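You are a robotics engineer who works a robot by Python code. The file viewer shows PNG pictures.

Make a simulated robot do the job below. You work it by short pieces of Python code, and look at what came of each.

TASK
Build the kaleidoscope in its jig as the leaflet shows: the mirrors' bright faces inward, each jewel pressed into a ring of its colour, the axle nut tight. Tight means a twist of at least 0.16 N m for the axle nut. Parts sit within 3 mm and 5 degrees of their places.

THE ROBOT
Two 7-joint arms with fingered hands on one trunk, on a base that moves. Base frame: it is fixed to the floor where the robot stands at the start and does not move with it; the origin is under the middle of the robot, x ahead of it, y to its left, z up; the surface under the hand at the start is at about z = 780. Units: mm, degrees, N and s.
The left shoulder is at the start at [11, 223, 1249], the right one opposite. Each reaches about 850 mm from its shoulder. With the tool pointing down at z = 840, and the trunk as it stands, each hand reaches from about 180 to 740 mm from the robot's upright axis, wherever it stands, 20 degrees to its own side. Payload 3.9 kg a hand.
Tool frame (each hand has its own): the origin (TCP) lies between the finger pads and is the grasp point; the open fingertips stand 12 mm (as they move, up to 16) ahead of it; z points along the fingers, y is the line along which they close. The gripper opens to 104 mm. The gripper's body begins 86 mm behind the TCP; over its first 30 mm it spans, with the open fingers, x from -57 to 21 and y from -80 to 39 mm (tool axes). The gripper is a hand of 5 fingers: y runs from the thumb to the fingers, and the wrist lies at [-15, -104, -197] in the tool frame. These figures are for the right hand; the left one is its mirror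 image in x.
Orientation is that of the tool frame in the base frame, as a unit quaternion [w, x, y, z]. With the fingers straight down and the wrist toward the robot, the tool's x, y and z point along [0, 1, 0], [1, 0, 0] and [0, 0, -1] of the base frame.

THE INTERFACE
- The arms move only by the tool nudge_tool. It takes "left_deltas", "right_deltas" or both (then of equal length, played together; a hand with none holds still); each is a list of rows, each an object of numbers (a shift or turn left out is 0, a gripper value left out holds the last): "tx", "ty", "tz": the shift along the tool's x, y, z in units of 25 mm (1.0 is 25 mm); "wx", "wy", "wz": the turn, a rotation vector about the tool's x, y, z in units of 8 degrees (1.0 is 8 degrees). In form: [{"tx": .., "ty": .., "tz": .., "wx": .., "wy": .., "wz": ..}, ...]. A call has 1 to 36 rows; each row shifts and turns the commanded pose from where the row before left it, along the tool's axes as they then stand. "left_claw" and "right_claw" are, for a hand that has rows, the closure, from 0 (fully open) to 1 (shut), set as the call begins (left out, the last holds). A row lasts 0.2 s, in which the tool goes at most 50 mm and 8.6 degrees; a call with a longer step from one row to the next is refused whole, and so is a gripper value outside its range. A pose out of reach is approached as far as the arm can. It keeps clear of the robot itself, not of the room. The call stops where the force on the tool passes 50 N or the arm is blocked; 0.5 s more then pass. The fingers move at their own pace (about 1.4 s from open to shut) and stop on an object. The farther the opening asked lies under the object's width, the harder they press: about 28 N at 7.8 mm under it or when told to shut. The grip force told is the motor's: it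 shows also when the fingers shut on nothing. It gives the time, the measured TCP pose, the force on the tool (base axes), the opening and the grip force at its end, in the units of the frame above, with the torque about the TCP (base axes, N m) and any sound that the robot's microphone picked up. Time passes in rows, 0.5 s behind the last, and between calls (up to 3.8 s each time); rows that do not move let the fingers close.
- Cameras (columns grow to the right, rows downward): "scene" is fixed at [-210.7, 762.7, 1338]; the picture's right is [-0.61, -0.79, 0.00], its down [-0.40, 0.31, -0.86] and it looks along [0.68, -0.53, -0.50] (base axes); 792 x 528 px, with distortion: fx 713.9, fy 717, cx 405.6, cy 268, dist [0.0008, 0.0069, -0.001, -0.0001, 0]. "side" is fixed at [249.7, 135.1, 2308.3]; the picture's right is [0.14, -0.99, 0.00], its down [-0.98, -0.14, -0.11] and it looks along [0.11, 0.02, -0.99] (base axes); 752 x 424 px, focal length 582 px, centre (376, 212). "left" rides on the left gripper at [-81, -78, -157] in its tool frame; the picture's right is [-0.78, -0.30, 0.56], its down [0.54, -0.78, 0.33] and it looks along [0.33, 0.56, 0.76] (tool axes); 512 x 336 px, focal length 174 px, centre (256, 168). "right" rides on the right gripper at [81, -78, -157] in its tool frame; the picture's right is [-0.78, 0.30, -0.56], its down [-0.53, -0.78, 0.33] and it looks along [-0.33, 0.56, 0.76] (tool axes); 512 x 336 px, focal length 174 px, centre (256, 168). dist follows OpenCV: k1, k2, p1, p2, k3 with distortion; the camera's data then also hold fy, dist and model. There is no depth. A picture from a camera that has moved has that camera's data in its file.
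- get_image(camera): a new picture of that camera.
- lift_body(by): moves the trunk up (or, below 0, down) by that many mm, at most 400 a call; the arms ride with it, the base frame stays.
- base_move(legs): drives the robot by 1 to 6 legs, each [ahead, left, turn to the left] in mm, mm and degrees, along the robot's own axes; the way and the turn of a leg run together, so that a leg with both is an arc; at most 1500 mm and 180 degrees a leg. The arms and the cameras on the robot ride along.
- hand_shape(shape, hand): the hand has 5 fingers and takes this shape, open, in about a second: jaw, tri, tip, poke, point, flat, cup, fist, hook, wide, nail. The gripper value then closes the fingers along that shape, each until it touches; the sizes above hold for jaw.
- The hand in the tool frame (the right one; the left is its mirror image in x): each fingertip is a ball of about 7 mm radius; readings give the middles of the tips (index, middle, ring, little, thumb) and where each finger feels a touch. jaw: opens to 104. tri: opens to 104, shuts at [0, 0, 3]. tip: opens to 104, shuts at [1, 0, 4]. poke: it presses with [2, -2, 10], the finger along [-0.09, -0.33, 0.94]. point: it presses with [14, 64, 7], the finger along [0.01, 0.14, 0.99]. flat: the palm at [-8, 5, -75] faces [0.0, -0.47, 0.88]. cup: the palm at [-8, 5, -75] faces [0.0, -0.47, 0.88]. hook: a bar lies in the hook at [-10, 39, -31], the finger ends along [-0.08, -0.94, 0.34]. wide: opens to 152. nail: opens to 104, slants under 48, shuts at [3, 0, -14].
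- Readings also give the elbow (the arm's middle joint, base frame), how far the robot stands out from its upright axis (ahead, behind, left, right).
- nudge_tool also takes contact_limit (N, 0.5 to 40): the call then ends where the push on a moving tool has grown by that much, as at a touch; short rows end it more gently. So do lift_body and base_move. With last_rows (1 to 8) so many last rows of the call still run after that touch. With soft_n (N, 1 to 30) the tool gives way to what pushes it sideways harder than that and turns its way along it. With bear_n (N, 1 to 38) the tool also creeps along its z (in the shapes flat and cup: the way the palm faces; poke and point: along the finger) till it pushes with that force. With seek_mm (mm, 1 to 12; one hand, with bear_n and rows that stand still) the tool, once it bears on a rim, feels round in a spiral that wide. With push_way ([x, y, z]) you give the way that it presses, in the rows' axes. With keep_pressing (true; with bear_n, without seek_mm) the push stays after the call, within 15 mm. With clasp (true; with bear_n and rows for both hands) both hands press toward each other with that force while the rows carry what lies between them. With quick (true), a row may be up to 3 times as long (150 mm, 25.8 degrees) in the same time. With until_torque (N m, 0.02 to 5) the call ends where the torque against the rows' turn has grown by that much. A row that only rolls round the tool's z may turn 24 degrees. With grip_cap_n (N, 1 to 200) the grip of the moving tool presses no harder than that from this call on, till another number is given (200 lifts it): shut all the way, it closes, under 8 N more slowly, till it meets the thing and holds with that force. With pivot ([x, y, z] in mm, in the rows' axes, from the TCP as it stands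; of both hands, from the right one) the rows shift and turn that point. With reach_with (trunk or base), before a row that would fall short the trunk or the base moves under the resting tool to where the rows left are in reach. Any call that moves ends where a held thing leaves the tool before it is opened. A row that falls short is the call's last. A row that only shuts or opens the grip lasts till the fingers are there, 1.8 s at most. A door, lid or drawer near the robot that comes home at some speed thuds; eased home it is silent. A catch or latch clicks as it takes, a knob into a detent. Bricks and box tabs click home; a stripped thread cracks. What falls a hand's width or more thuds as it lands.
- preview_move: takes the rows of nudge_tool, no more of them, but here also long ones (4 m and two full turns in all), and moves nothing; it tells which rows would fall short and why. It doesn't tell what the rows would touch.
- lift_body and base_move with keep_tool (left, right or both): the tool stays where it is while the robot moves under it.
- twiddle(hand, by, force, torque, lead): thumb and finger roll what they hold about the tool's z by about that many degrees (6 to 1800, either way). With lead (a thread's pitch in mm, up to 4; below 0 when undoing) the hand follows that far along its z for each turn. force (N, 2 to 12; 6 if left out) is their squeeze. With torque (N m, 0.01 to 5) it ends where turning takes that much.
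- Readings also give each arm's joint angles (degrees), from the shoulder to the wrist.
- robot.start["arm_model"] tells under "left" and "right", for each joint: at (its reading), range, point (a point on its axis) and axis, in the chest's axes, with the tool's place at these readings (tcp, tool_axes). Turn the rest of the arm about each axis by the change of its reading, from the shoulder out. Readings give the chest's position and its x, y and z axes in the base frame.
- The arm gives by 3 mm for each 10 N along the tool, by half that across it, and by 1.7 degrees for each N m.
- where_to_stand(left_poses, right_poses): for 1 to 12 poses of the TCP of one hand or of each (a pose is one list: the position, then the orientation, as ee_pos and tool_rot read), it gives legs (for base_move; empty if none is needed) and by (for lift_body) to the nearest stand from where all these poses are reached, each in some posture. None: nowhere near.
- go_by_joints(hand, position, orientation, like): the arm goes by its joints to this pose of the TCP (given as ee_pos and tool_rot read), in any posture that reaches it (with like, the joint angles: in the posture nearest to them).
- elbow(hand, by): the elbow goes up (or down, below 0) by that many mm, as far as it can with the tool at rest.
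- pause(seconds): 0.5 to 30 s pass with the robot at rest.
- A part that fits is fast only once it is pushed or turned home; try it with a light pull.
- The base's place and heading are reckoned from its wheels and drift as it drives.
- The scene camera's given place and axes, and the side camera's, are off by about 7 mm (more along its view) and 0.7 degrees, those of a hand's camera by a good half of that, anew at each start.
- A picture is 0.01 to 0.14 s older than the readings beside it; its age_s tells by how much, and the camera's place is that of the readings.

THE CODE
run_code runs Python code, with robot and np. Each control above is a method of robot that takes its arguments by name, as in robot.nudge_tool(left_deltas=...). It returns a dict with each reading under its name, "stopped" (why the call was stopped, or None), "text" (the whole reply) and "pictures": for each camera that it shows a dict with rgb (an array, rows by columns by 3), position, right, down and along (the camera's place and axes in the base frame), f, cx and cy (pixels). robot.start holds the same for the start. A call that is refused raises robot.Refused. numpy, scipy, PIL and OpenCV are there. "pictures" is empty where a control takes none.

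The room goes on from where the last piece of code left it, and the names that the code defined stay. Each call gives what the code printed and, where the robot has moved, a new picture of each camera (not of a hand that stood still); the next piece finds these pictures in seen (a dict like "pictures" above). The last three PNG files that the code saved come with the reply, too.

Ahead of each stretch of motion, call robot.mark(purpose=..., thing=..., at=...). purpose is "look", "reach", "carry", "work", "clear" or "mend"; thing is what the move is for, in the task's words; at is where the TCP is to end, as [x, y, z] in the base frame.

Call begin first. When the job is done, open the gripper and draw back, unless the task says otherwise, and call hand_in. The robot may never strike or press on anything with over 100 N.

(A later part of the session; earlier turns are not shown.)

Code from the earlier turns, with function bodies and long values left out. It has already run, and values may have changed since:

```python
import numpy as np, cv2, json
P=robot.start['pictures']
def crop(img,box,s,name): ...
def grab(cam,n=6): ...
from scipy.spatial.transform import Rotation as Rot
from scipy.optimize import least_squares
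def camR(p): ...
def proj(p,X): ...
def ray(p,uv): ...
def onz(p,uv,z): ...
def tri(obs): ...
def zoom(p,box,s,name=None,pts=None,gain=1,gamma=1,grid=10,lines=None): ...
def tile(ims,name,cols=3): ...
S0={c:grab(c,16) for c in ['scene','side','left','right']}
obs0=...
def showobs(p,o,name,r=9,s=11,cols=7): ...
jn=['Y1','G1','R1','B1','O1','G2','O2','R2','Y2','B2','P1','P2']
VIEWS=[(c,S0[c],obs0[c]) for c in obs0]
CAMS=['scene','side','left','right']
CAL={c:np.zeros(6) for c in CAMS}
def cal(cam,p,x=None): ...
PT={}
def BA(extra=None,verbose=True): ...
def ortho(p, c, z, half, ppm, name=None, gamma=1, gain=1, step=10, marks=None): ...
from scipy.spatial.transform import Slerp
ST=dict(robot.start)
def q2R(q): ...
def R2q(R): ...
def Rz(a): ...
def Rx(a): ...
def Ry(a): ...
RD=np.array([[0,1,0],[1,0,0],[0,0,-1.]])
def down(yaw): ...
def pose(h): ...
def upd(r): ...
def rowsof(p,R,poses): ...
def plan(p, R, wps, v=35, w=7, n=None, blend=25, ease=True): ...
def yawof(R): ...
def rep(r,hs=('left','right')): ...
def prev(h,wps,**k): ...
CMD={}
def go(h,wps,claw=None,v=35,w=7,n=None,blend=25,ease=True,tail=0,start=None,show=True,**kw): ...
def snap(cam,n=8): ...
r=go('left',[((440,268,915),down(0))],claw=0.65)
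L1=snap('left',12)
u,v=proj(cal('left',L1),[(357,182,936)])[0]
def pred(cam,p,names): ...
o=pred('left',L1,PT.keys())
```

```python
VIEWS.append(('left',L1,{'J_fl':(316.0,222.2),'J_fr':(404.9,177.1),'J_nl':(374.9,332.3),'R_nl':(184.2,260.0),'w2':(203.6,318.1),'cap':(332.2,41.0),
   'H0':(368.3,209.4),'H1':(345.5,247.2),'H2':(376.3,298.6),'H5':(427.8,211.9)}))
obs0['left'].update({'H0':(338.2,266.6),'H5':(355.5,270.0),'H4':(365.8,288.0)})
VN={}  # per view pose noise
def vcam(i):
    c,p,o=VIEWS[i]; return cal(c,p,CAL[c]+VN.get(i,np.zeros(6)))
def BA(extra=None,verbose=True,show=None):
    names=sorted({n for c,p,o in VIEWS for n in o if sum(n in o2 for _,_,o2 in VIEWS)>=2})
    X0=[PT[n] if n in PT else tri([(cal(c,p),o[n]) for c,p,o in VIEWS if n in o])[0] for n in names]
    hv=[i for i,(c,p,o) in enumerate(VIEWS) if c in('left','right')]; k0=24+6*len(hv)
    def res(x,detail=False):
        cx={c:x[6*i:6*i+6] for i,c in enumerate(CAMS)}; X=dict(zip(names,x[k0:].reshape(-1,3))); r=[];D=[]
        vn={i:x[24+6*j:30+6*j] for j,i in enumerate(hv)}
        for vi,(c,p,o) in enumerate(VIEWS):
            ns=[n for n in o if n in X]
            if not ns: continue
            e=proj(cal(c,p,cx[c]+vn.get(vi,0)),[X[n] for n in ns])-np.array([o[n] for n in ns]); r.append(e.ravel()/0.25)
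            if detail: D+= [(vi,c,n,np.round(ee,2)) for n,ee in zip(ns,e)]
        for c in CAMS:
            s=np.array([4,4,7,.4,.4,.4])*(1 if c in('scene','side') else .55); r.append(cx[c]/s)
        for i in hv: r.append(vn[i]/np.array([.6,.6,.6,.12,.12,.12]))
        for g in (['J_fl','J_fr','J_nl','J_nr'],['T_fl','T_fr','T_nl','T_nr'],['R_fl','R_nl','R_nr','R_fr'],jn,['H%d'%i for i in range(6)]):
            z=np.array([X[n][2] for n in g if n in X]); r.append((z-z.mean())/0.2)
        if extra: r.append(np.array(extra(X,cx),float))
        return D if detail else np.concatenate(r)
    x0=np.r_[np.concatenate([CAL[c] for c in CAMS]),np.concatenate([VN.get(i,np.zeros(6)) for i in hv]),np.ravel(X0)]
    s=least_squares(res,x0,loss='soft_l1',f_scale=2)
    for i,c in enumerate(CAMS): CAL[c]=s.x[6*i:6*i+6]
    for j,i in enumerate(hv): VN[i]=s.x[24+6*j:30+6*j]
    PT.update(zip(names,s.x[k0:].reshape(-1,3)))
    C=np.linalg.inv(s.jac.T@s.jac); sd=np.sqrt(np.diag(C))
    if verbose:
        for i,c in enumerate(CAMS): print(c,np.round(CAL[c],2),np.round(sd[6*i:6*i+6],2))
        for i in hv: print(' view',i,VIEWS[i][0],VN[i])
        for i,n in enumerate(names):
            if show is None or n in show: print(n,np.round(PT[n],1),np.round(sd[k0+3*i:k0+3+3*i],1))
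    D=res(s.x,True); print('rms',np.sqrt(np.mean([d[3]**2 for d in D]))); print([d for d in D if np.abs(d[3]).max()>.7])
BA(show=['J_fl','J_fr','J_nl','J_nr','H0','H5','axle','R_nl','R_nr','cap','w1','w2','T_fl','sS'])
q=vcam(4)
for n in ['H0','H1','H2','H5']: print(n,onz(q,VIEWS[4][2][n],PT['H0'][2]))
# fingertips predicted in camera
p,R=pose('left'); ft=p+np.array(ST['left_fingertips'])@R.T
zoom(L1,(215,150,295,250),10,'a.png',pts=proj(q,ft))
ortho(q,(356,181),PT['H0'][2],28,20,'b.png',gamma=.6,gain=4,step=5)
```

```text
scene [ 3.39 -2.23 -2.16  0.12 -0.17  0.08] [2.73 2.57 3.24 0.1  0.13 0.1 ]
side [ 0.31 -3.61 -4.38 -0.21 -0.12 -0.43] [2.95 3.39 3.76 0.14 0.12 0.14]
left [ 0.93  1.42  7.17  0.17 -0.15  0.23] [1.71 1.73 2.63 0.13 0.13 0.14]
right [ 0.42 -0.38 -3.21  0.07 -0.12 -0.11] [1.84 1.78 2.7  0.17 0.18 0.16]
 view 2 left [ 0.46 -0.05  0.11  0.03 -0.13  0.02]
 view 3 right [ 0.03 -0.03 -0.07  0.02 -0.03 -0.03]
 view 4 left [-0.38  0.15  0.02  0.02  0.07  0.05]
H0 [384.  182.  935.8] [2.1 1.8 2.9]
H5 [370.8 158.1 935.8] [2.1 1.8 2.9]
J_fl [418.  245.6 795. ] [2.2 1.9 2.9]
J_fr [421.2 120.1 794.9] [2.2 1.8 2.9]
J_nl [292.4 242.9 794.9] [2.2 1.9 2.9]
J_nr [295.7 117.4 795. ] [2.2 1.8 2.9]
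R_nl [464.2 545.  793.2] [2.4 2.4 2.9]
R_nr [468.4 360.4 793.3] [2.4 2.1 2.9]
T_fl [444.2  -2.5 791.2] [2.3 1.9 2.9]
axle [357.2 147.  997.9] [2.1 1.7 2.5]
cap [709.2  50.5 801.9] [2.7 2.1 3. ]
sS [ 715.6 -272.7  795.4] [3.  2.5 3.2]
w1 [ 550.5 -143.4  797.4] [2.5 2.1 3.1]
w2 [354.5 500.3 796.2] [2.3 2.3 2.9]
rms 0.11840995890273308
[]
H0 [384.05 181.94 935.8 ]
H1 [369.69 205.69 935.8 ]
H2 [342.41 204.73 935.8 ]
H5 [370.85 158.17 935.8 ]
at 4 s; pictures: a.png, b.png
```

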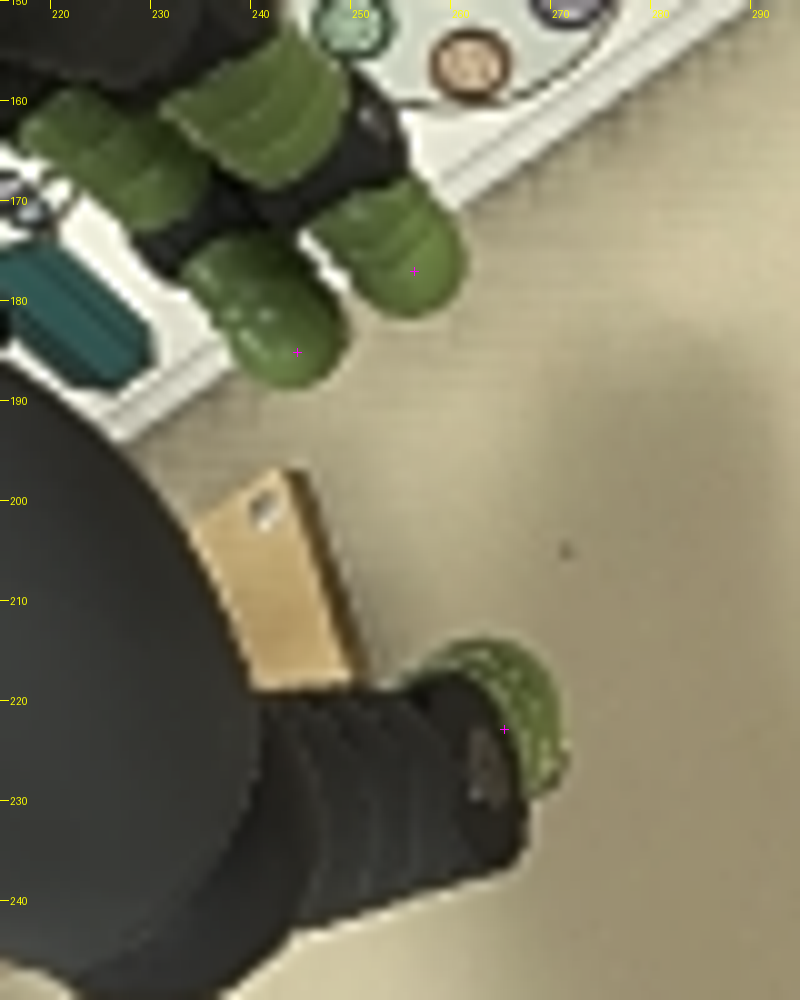

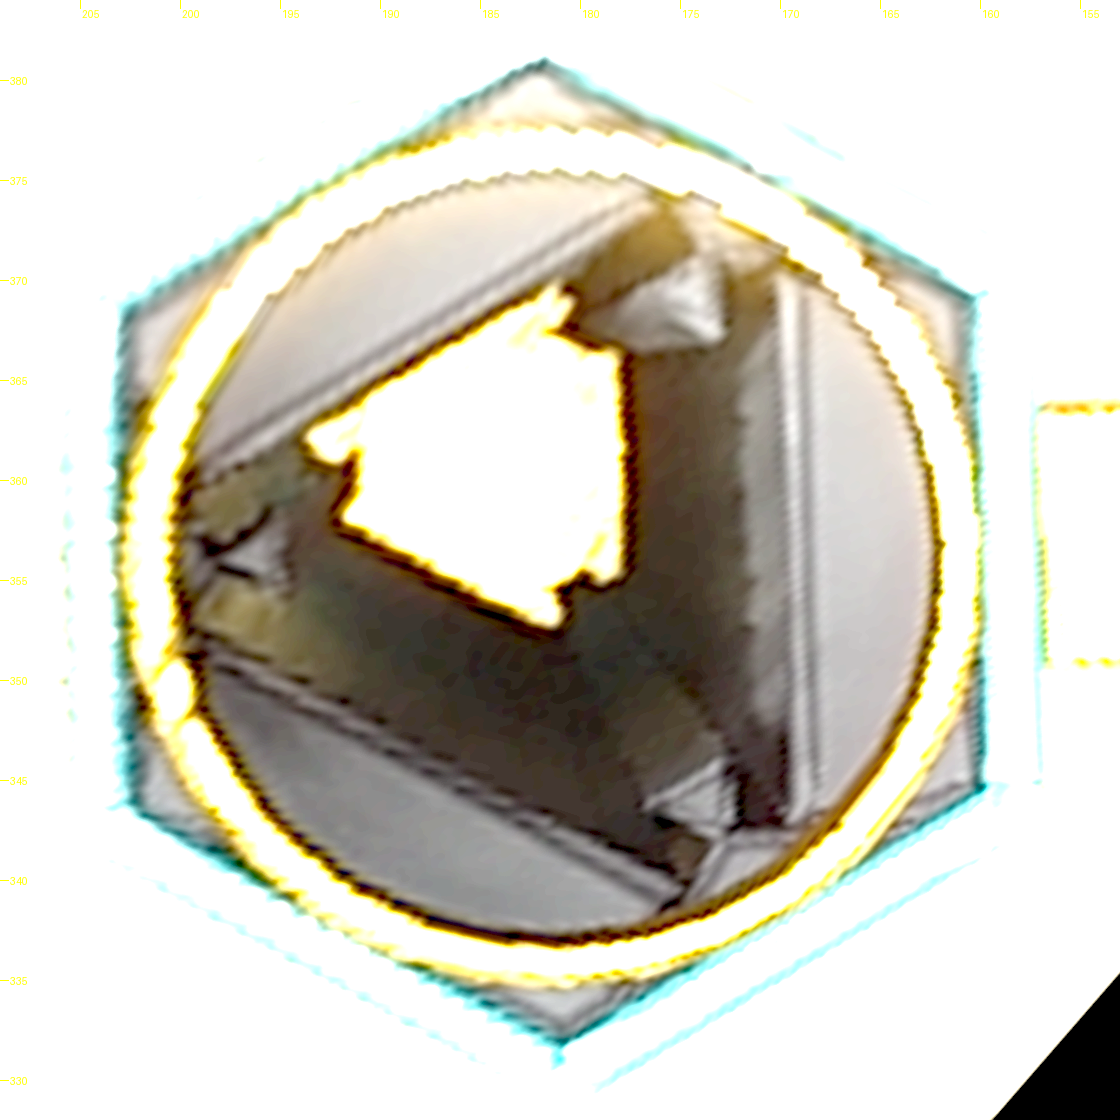

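```python
VIEWS[4][2]['R_fr']=(241.4,200.8)
obs0['side'].update({'J_fl':(341.4,207.9)}) if False else None
BA(show=['R_fr','R_nl','R_nr'])
sc,sd_=vcam(0),vcam(1)
for n,a,b in [('m1L',(186,261.3),(226,156.3)),('m1R',(207.5,254.5),(237.5,157.5)),('m2L',(233.6,245),(251,159)),('m2R',(254.2,238.5),(262.5,160.3)),('m3L',(278.4,230.5),(276,162.2)),('m3R',(296.8,224.3),(287.3,163.2))]:
    print(n,tri([(sc,a),(sd_,b)])[0], onz(sc,a,940.2))
print('rack centre',(PT['R_fr']+PT['R_nl'])/2)
r=go('left',[((491,345,940),down(1.3)),((491,393.3,933.5),None)],claw=0.75,v=30)
L2=snap('left',10); SD2=snap('side'); SC2=snap('scene')
q=cal('left',L2); p,R=pose('left'); ft=p+np.array(ST['left_fingertips'])@R.T
print(R.T@(L2['position']-p), np.round(camR(L2)@R,4).tolist())
def rect(c,yaw,w,z0,z1):
    t=np.array([-np.sin(np.radians(yaw)),np.cos(np.radians(yaw))])*w/2; c=np.array(c[:2])
    return np.array([[*(c+t),z1],[*(c-t),z1],[*(c-t),z0],[*(c+t),z0],[*(c+t),z1]])
zoom(L2,(190,150,330,280),8,'a.png',pts=proj(q,ft),lines=[proj(q,rect((491,393.3),1.3,27,828,940))])
```

```text
scene [ 3.36 -2.14 -2.32  0.12 -0.17  0.08] [2.72 2.56 3.24 0.1  0.13 0.1 ]
side [ 0.31 -3.78 -4.48 -0.2  -0.12 -0.42] [2.94 3.42 3.76 0.14 0.12 0.14]
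left [ 0.95  1.41  7.14  0.17 -0.15  0.23] [1.71 1.73 2.63 0.13 0.13 0.14]
right [ 0.42 -0.36 -3.24  0.07 -0.12 -0.11] [1.83 1.78 2.7  0.17 0.18 0.16]
 view 2 left [ 0.45 -0.04  0.12  0.03 -0.13  0.02]
 view 3 right [ 0.03 -0.03 -0.07  0.02 -0.03 -0.03]
 view 4 left [-0.37  0.14  0.01  0.02  0.08  0.04]
R_fr [515.3 361.5 793.2] [2.4 2.1 2.9]
R_nl [464.1 545.1 793.2] [2.4 2.4 2.9]
R_nr [468.3 360.5 793.3] [2.4 2.1 2.9]
rms 0.11909030187215079
[]
m1L [488.39 527.05 940.53] [487.81 526.13 940.2 ]
m1R [489.7  500.15 939.34] [487.63 500.36 940.2 ]
m2L [490.19 467.17 940.55] [490.17 466.52 940.2 ]
m2R [491.02 439.77 939.84] [489.98 439.82 940.2 ]
m3L [490.78 407.05 940.26] [490.6  406.82 940.2 ]
m3R [492.26 380.19 939.71] [491.36 380.62 940.2 ]
rack centre [489.73 453.29 793.21]
rows 7 err [0.6 1.7 0.5] rot err [-0.16 -0.16 -0.33]
t 5.9 stopped: None {"left joints allow a turn about the tool's z of": [170.0, -160.0]}
  left [491.6 395.  934. ] yaw 1.0 z [0.003, -0.003, -1.0] F [-0.2, 0.1, -0.2] M [-0.03, 0.0, -0.02] open 23.4 grip 0.1 
    q [51.8, 71.7, -63.9, 100.9, 54.8, -49.9, 37.9] elbow [112.3, 526.2, 1183.8]
[ -81.2   -79.54 -156.49] [[-0.776, -0.2976, 0.5561], [0.5363, -0.7754, 0.3334], [0.332, 0.5569, 0.7613]]
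at 6 s; pictures: scene, left, side, a.png
```

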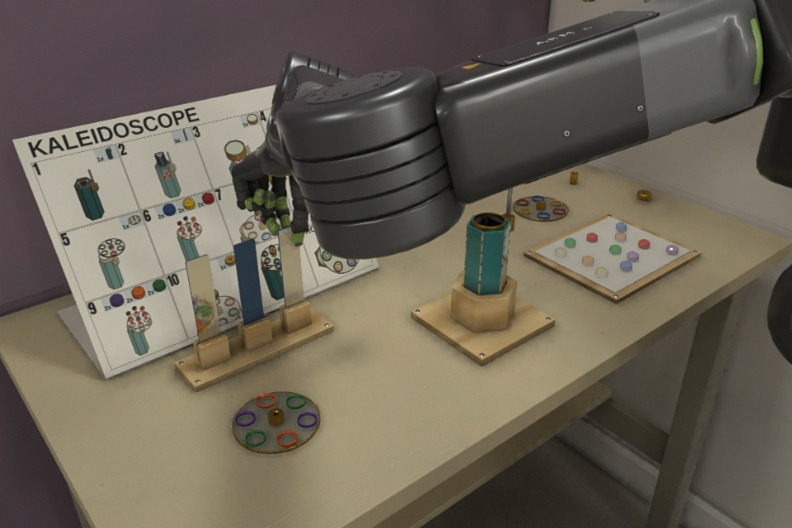

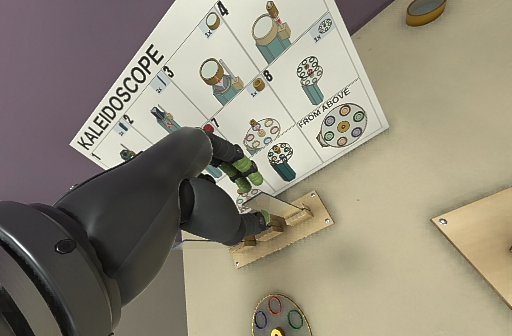

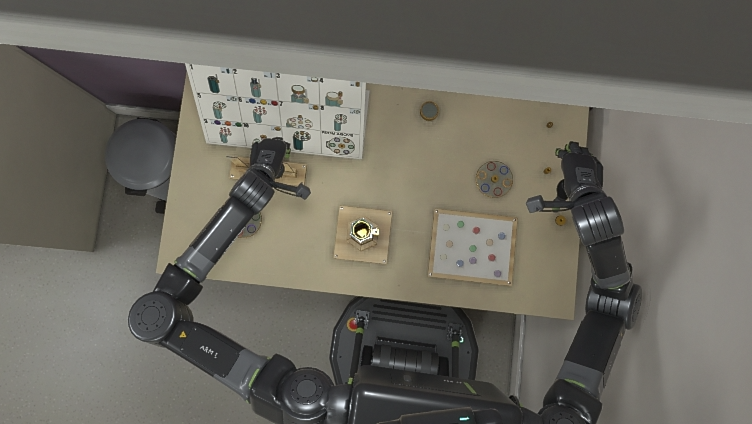

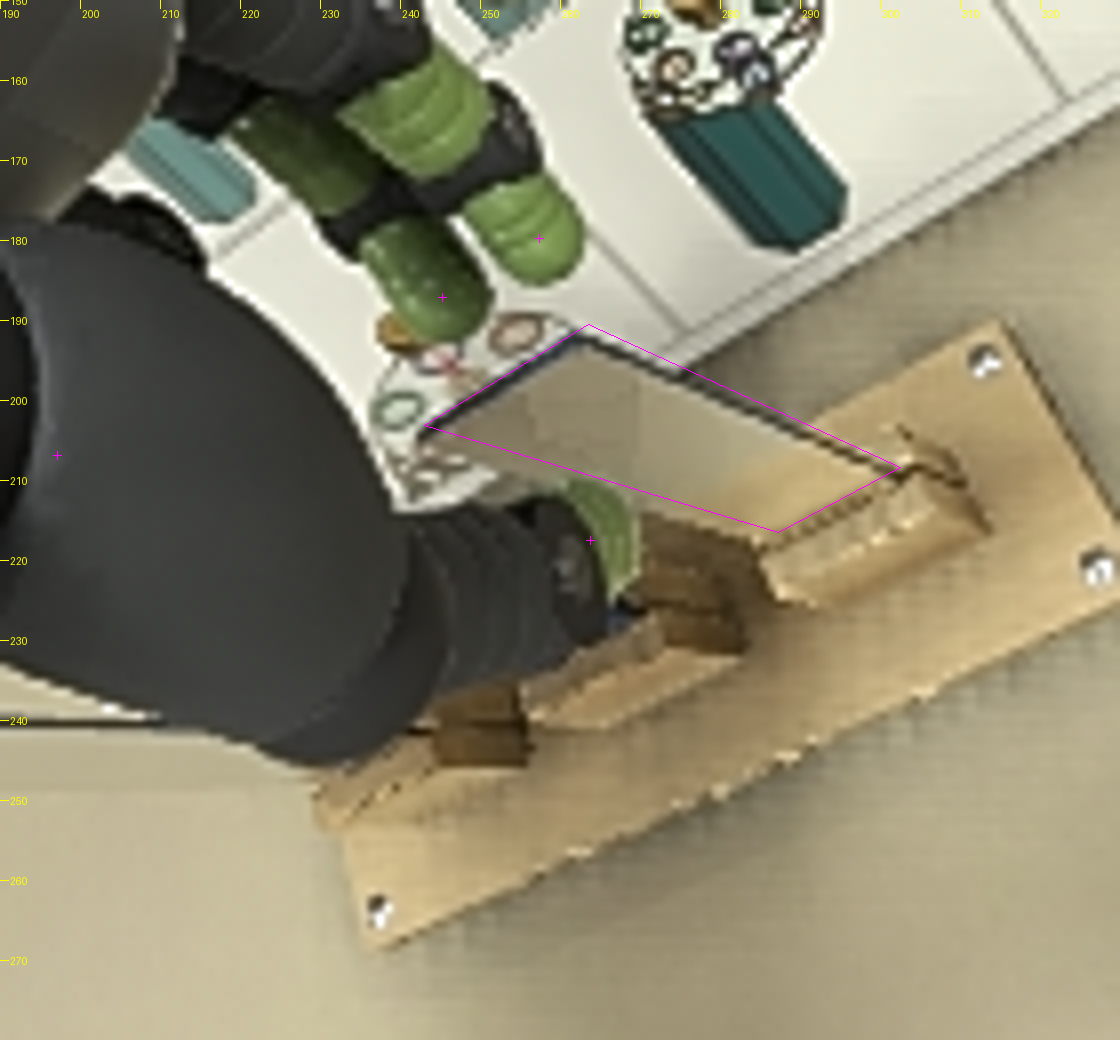

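```python
VIEWS.append(('left',L2,{'R_nl':(237.3,263.7),'R_nr':(326.9,220.8),'R_fr':(312.9,195.0)}))
def hold(h,claw=None,n=1,**kw):
    a={h+'_deltas':[{} for i in range(n)]}
    if claw is not None: a[h+'_claw']=float(claw)
    r=upd(robot.nudge_tool(**a,**kw)); rep(r,(h,)); print('  tips',r[h+'_fingertips']); return r
r=go('left',[((490.0,393.8,933.7),down(1.3))],claw=1,n=1,tail=4,grip_cap_n=7.5); print(r['left_fingertips']); print(r['text'][-600:])
L3=snap('left',10); SC3=snap('scene')
q=cal('left',L3); p,R=pose('left'); ft=p+np.array(ST['left_fingertips'])@R.T
print(R.T@(L3['position']-p))
zoom(L3,(190,150,330,280),8,'a.png',pts=proj(q,ft),lines=[proj(q,rect((491,393.3),1.3,27,828,940))])
zoom(SC3,(220,140,340,340),6,'b.png',pts=proj(vcam(0),ft))
```

```text
rows 5 err [-0.5 -0.2 -0.1] rot err [-0.24 -0.25 -0.  ]
t 7.4 stopped: None {'left_mean force': [-0.09, -0.1, 0.06], 'left_touch': [[-8.9, 1.2, 4.3], [7.8, 0.6, 2.5], None, None, [-0.1, -1.0, 2.9]], 'right_mean force': [-0.14, -0.06, 0.04], "left joints allow a turn about the tool's z of": [170.0, -150.0]}
  left [489.5 393.6 933.6] yaw 1.3 z [0.004, -0.004, -1.0] F [0.1, -0.2, 0.4] M [0.0, -0.03, 0.02] open 0.0 grip 7.8 
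    q [51.6, 71.8, -63.8, 101.5, 54.1, -50.3, 39.1] elbow [110.8, 528.7, 1182.2]
[[-8.5, 5.7, 4.0], [7.8, 5.5, 3.5], [25.6, -7.7, -58.2], [36.0, -8.3, -64.5], [0.8, -6.5, 3.1]]
.01, 0.0]
right_opening: 103.6
right_gripper_force: 0.1
right_shape: jaw
right_fingertips: [[6.5, 58.1, 2.9], [-10.8, 59.5, 4.2], [-28.4, 59.7, -0.8], [-43.2, 57.1, -19.1], [0.2, -59.0, 1.8]]
right_joint angles: [55.7, 26.6, -21.9, 110.7, 34.5, -115.3, 31.4]
right_elbow: [266.9, -362.0, 1097.3]
left joints allow a turn about the tool's z of: [170.0, -150.0]
trunk travel left (down, up): [-363.0, 28.0]
robot x, y, heading: [-0.4, -2.7, -0.0]
stands out: [575.0, 325.0, 600.0, 435.0]
chest position: [-26.7, 1.3, 1248.0]
chest axes: [[1.0, 0.0, -0.0052], [0.0, 1.0, -0.0011], [0.0052, 0.0011, 1.0]]
[ -82.6   -78.82 -157.08]
at 7 s; pictures: scene, left, side, a.png, b.png
```

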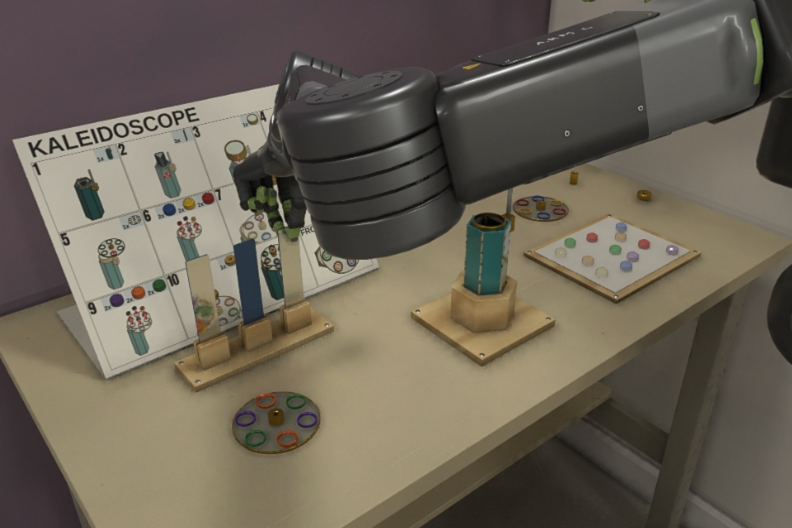

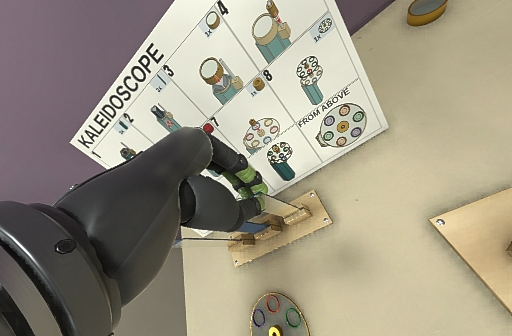

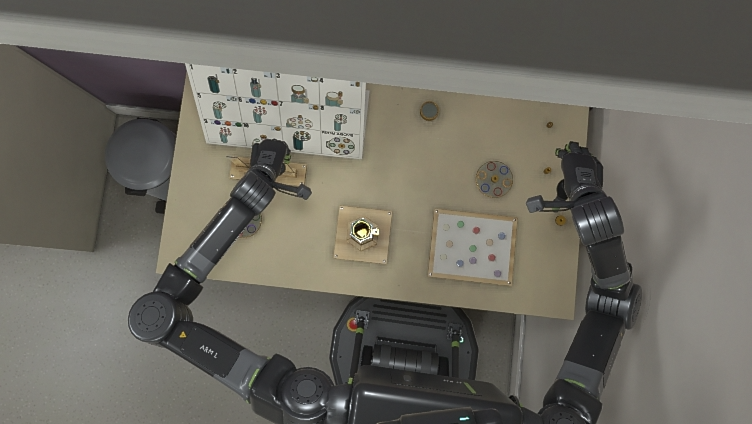

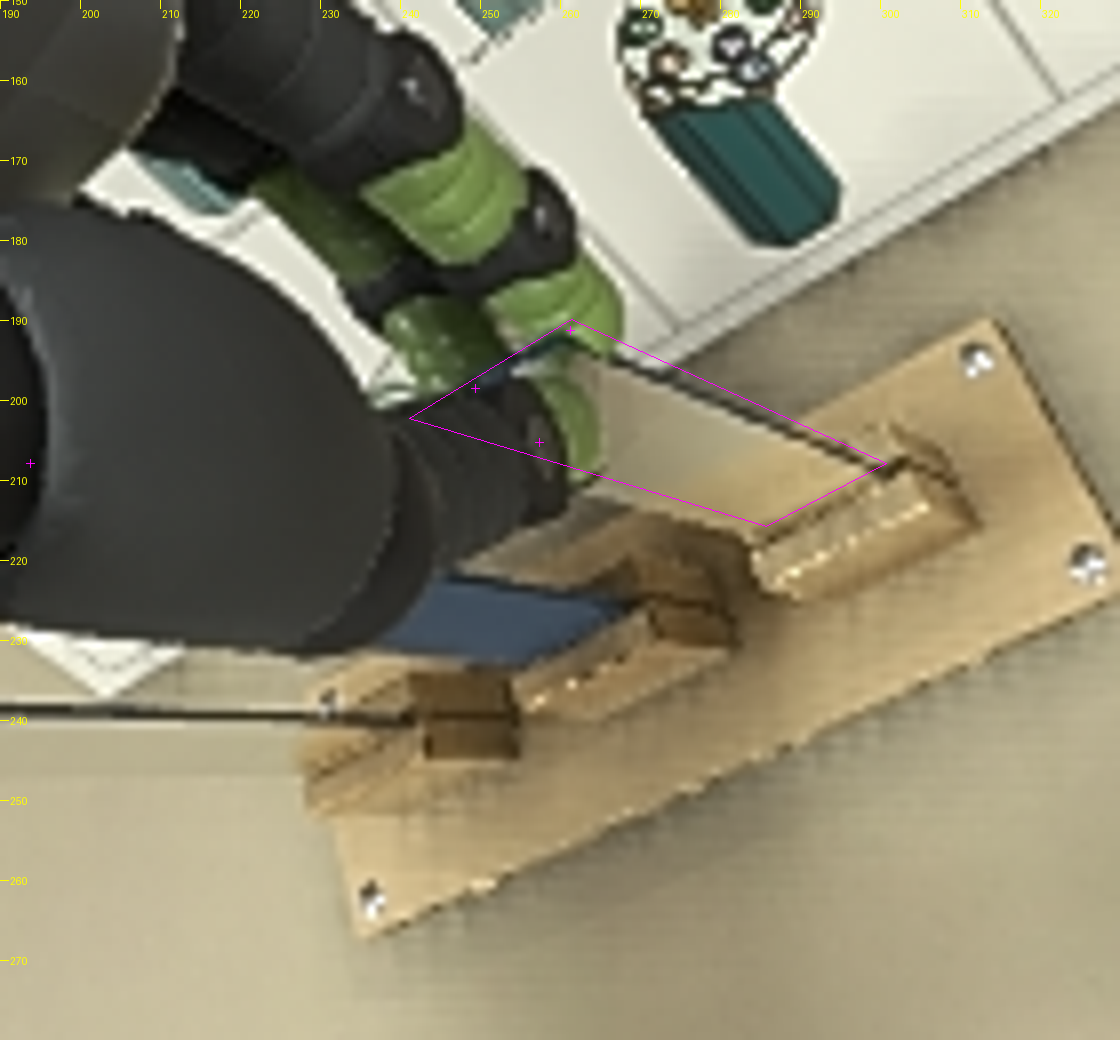

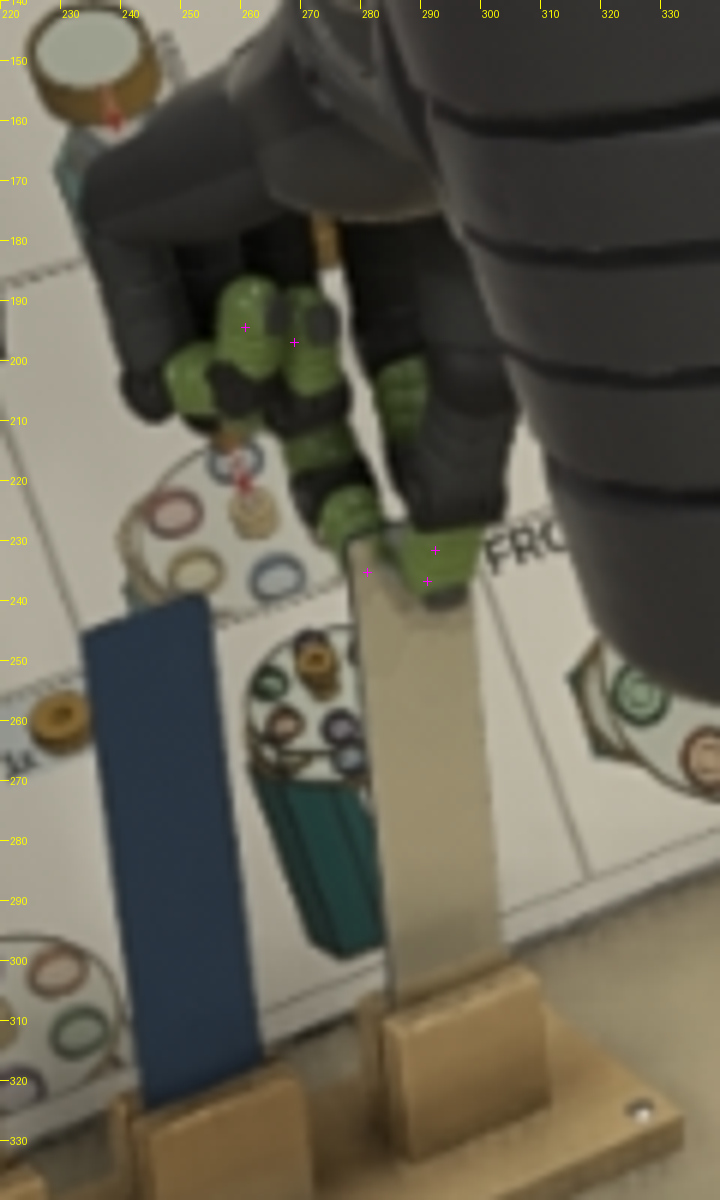

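```python
VIEWS.append(('left',L3,{'R_nl':(236.5,262.3),'R_nr':(325.8,220.4),'R_fr':(311.9,194.7),'R_fl':(231.0,238.1)}))
TUBE=np.array([356.7,181.4])
def slot(a,r=10.2): return TUBE+r*np.array([np.cos(np.radians(a)),np.sin(np.radians(a))])
sA=slot(31.35)
robot.mark(purpose='carry',thing='first mirror',at=[*sA,958])
p,R=pose('left')
r=go('left',[(p+[0,0,20],R)],n=2,ease=False,show=False) if False else None
poses=plan(p,R,[(p+[0,0,65],R),((415,270,1094),down(22)),((*sA,1090),down(31.35))],v=25,w=5,blend=22)
r=go('left',[(p+[0,0,65],R),((415,270,1094),down(22)),((*sA,1090),down(31.35))],v=25,w=5,blend=22); print(r.get('left_touch'))
L4=snap('left',12); SC4=snap('scene'); SD4=snap('side')
q=cal('left',L4); p,R=pose('left')
u,v=proj(q,[(357,182,940)])[0]
zoom(L4,(u-70,v-50,u+40,v+40),11,'a.png',gamma=.7)
zoom(SC4,(420,40,560,260),6,'b.png')
```

```text
rows 16 err [ 0.59  0.49 -0.5 ] rot err [ 0.36 -0.07 -0.02]
t 12.0 stopped: None {'left_touch': [[-8.6, 1.5, 4.2], [8.1, 1.3, 2.7], None, None, [0.2, -1.0, 2.9]], "left joints allow a turn about the tool's z of": [270.0, -60.0]}
  left [ 366.   187.2 1089.5] yaw 31.3 z [0.001, 0.006, -1.0] F [-0.1, -0.2, 0.2] M [0.03, -0.01, 0.0] open 0.0 grip 7.6 
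    q [89.9, 45.7, -80.6, 136.6, 62.6, -114.7, 113.1] elbow [254.1, 444.4, 1252.6]
[[-8.6, 1.5, 4.2], [8.1, 1.3, 2.7], None, None, [0.2, -1.0, 2.9]]
at 12 s; pictures: scene, left, side, a.png, b.png
```

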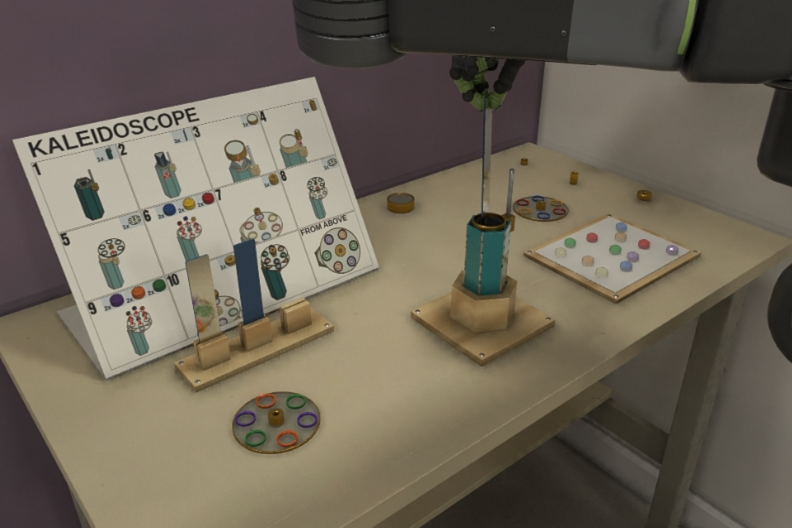

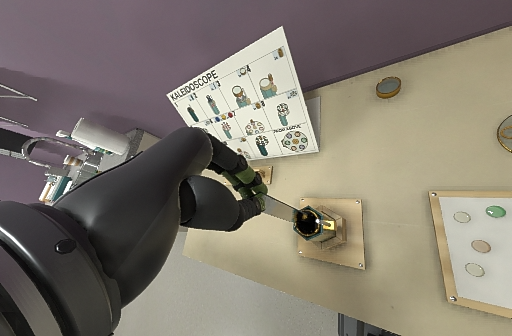

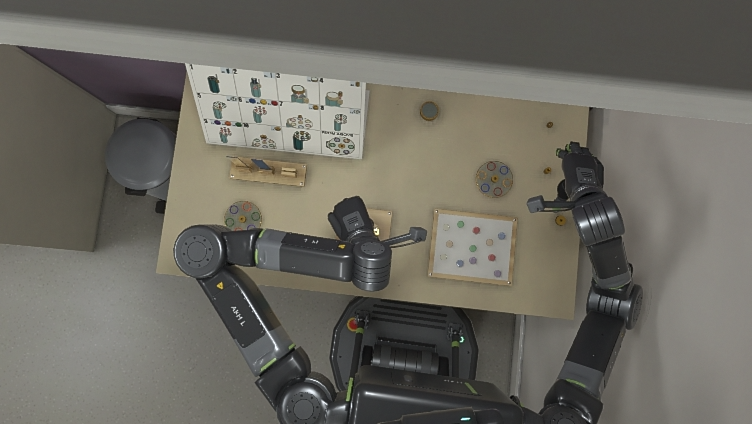

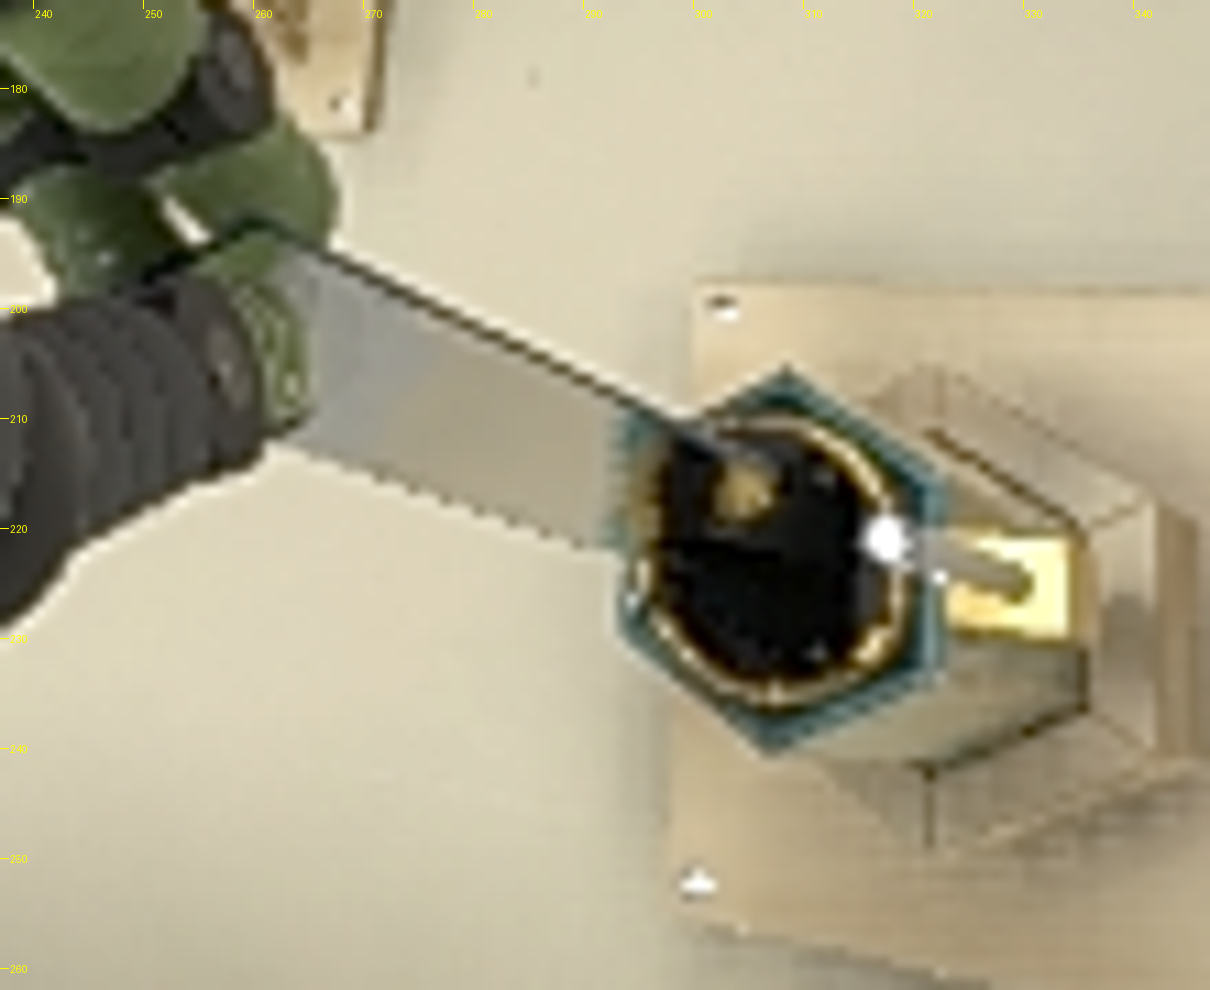

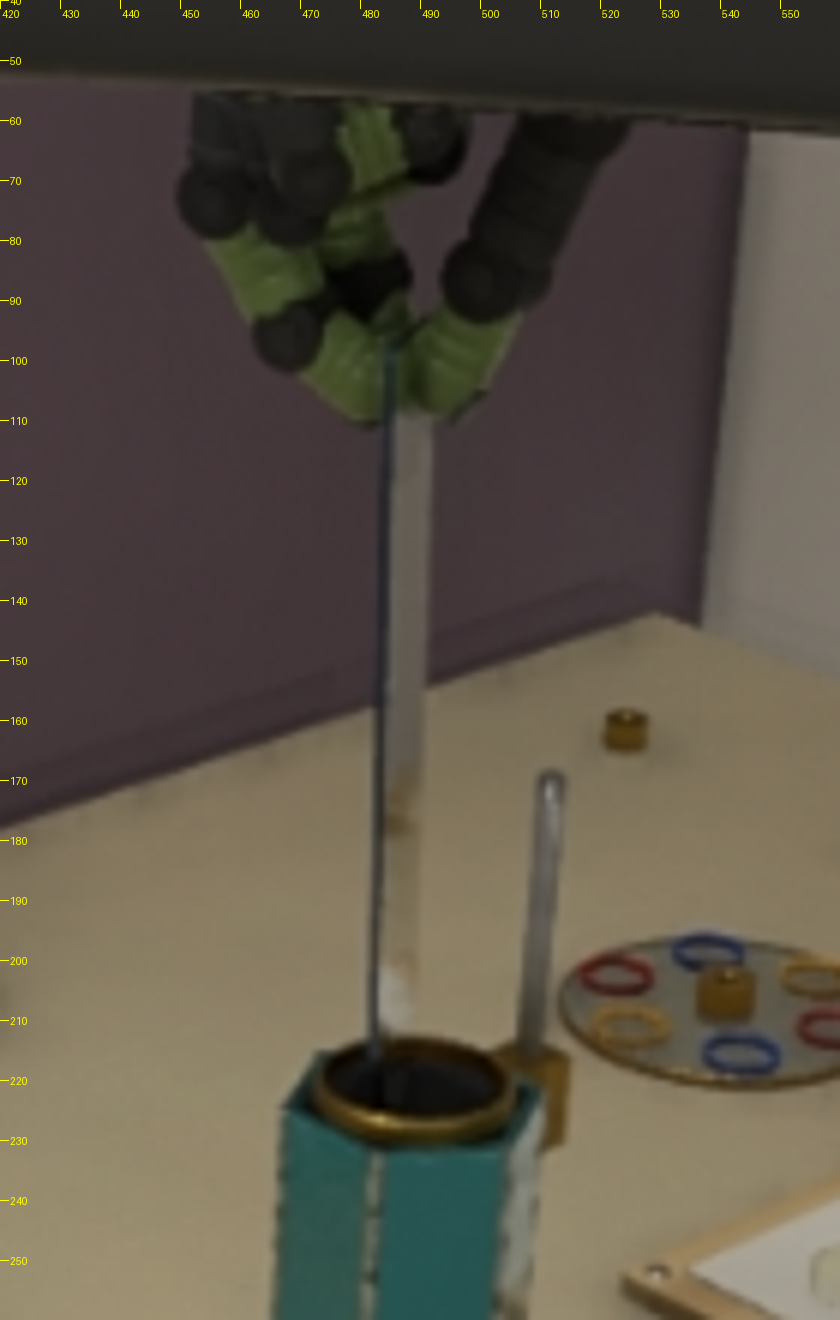

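```python
o=pred('left',L4,[n for n in PT if n[0] in 'JTRHYGO' or n in('cap','axle')]); 
tile(showobs(L4,o,None,r=8,s=12),'a.png',7)
from scipy.ndimage import map_coordinates
def samp(img,uv): 
    uv=np.array(uv); return map_coordinates(img,[uv[...,1]-.5,uv[...,0]-.5],order=3,mode='nearest')
def ridge(img,a,b,n=12,r=2.5,mode='dark'):
    a,b=np.array(a,float),np.array(b,float); t=(b-a)/np.linalg.norm(b-a); nn=np.array([-t[1],t[0]]); out=[]
    s=np.arange(-r,r+.01,.05)
    for f in np.linspace(0,1,n):
        c=a+(b-a)*f; pr=np.mean([samp(img,c+k*t+s[:,None]*nn) for k in (-1.5,-.75,0,.75,1.5)],0)
        if mode=='dark': i=np.argmin(pr)
        else: i=np.argmax(np.abs(np.gradient(pr)))
        out.append(c+s[i]*nn)
    return np.array(out)
def gray(p,ch=None): return p['rgb'].astype(float).mean(2) if ch is None else p['rgb'][...,ch].astype(float)
e1=ridge(gray(SC4,0),(485,115),(482.3,208),12); e2=ridge(gray(SC4,1),(492,115),(490.7,150),6,r=2,mode='edge')
e3=ridge(gray(L4,0),(269,196),(292,207),8); e4=ridge(gray(L4,0),(265,213.3),(288,221.3),8,r=2)
print(e1,e2,e3,e4)
tile([zoom(SC4,(465,185,515,235),14,gamma=.6,pts=e1),zoom(L4,(250,185,320,240),12,gamma=.5,pts=np.r_[e3,e4])],'b.png')
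```

```text
[[484.4  114.98]
 [483.95 123.43]
 [483.86 131.89]
 [483.81 140.35]
 [483.52 148.8 ]
 [483.32 157.26]
 [483.38 165.72]
 [483.33 174.18]
 [483.09 182.64]
 [482.69 191.09]
 [482.45 199.54]
 [482.3  208.  ]] [[492.05 115.  ]
 [491.94 122.01]
 [491.78 129.01]
 [491.32 136.  ]
 [491.21 143.01]
 [491.05 150.01]] [[268.83 196.36]
 [272.07 198.02]
 [275.36 199.59]
 [278.64 201.17]
 [281.93 202.74]
 [285.26 204.22]
 [288.5  205.88]
 [291.76 207.5 ]] [[265.66 211.41]
 [268.61 213.5 ]
 [271.87 214.74]
 [275.15 215.88]
 [278.44 217.02]
 [281.71 218.21]
 [284.99 219.35]
 [288.26 220.54]]
at 12 s; pictures: a.png, b.png
```

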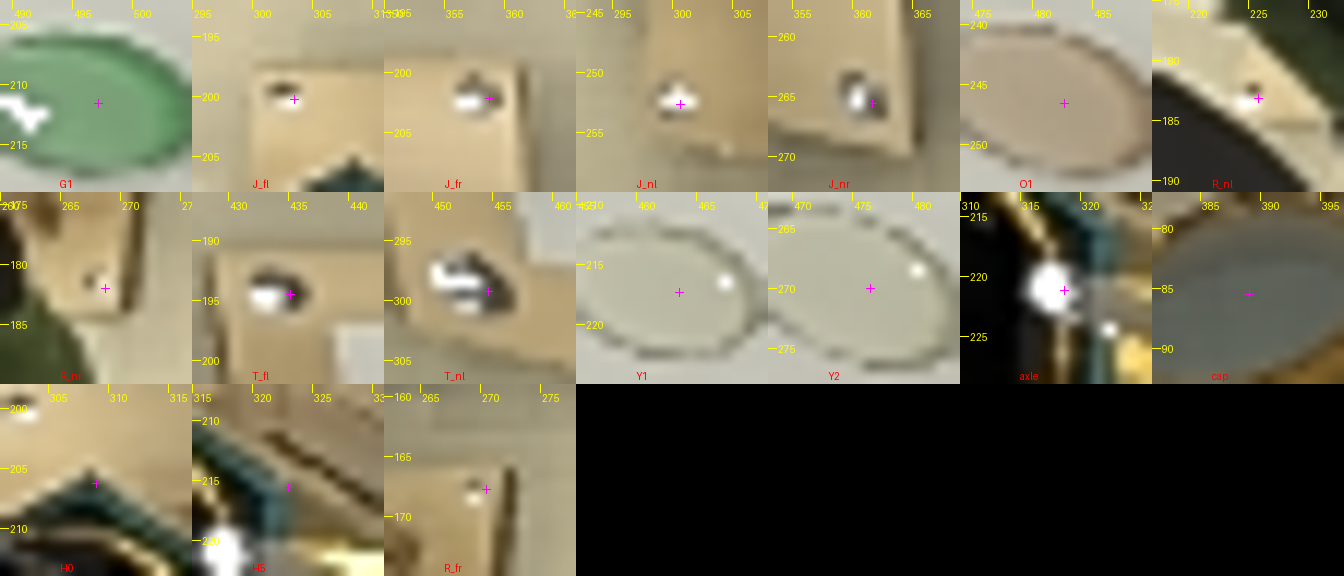

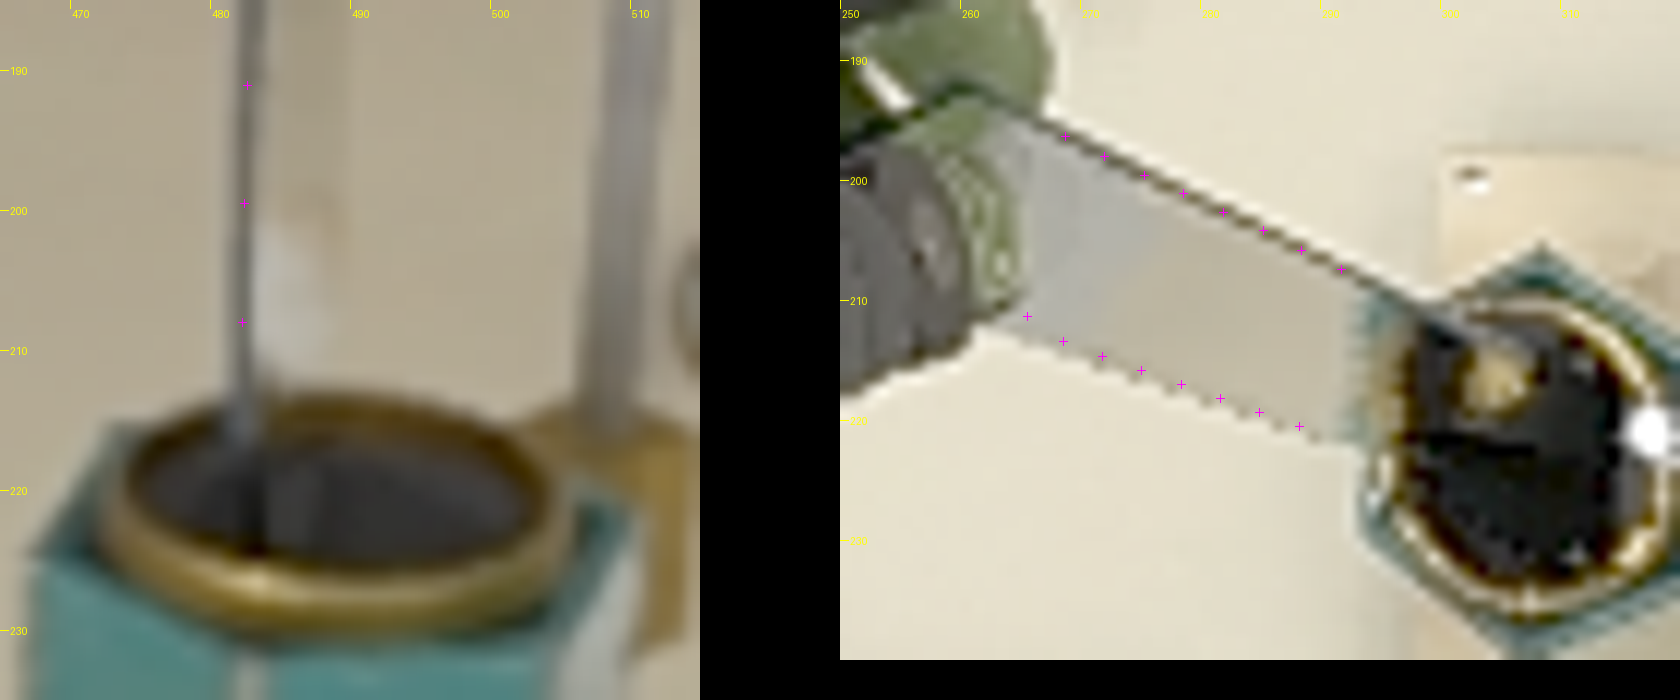

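```python
VIEWS.append(('left',L4,{'J_fl':(302.6,199.9),'J_fr':(357.6,202.1),'J_nl':(300.4,252.3),'J_nr':(360.8,265.2),'R_nr':(268.0,181.6),'R_fr':(269.0,168.0),'R_nl':(225.1,182.9),'T_fl':(433.4,194.3),'T_nl':(452.5,298.7),'axle':(317.5,220.9),'H0':(308.4,206.2),'H5':(322.1,216.4)}))
iL4=len(VIEWS)-1
BA(show=['J_fl','J_fr','J_nl','J_nr','H0','H5','axle'])
def tubec(): 
    return np.mean([PT[n] for n in['J_fl','J_fr','J_nl','J_nr']],0)[:2]
print(tubec(), PT['H0'][:2]-27.4*np.array([np.cos(np.radians(1.35)),np.sin(np.radians(1.35))]))
def linedist(q,A,B,pts):
    a,b=proj(q,[A,B]); t=(b-a)/np.linalg.norm(b-a); return (np.array(pts)-a)@np.array([-t[1],t[0]])
def fitmirror(edges,c0,yaw0,zb=945,yawsd=1.5):
    # edges: (cam, side(+1 = +tangent), normal offset, pts, sd)
    def geo(x,side,off,z):
        n=np.array([np.cos(np.radians(x[4])),np.sin(np.radians(x[4])),0]); t=np.array([-n[1],n[0],0])
        return np.array([x[0]+x[2]*(z-zb)/140,x[1]+x[3]*(z-zb)/140,z])+side*x[5]/2*t+off*n
    def res(x):
        r=[linedist(q,geo(x,s,o,zb),geo(x,s,o,zb+140),pts)/sd for q,s,o,pts,sd in edges]
        return np.r_[np.concatenate(r),(x[4]-yaw0)/yawsd,(x[5]-27)/.3]
    s=least_squares(res,[c0[0],c0[1],0,0,yaw0,27],loss='soft_l1'); x=s.x
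    print('bottom',x[:2],'top-bottom',x[2:4],'yaw',x[4],'w',x[5],'sd',np.sqrt(np.diag(np.linalg.inv(s.jac.T@s.jac))),'cost',s.cost); return x,geo
q=vcam(iL4); sc=vcam(0)
x,geo=fitmirror([(sc,1,0,e1,.2),(sc,-1,-1,e2,.3),(q,-1,0,e3,.15),(q,1,-1,e4[1:],.25)],sA,31.3)
TUBE=tubec(); sA=slot(31.35); print('slot',sA,'pose',pose('left')[0])
for z in (945,947,949,951): print(z,proj(sc,[geo(x,1,0,z)]))
```

```text
scene [ 4.31 -2.4  -4.09  0.16 -0.14  0.09] [2.47 2.44 2.82 0.09 0.12 0.09]
side [ 1.11 -4.03 -5.3  -0.15 -0.07 -0.39] [2.85 3.37 3.43 0.13 0.11 0.13]
left [ 1.22  1.7   6.6   0.22 -0.18  0.25] [1.5  1.34 2.05 0.12 0.11 0.13]
right [ 0.31 -0.06 -3.72  0.07 -0.08 -0.08] [1.73 1.61 2.32 0.16 0.17 0.15]
 view 2 left [ 0.41 -0.02  0.16  0.05 -0.08 -0.02]
 view 3 right [ 0.02 -0.   -0.08  0.02 -0.02 -0.02]
 view 4 left [-0.42  0.77  0.02 -0.    0.15  0.03]
 view 5 left [ 0.2  -0.24 -0.17 -0.02 -0.03  0.06]
 view 6 left [-0.17 -0.2   0.14 -0.05  0.03  0.01]
 view 7 left [ 0.07 -0.08 -0.04  0.08 -0.12 -0.02]
H0 [383.1 182.1 934.8] [1.4 1.3 2.4]
H5 [369.8 158.2 934.7] [1.4 1.3 2.4]
J_fl [417.1 246.  794.9] [1.5 1.4 2.5]
J_fr [420.1 120.5 794.8] [1.5 1.3 2.5]
J_nl [291.3 243.  794.8] [1.6 1.4 2.5]
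J_nr [294.7 117.4 794.9] [1.5 1.4 2.5]
axle [356.4 147.1 998.1] [1.4 1.3 2.3]
rms 0.14252338989326163
[(7, 'left', 'H5', array([ 0.07, -0.76]))]
[355.78 181.72] [355.7  181.49]
bottom [359.07 185.39] top-bottom [5.29 2.37] yaw 28.427780818195412 w 26.64941748849326 sd [0.24 0.31 0.36 0.46 0.37 0.25] cost 5.41958576208814
slot [364.5  187.03] pose [ 366.   187.2 1089.5]
945 [[482.13 219.83]]
947 [[482.16 218.37]]
949 [[482.19 216.9 ]]
951 [[482.22 215.42]]
at 12 s; pictures: none, as the robot has not moved
```

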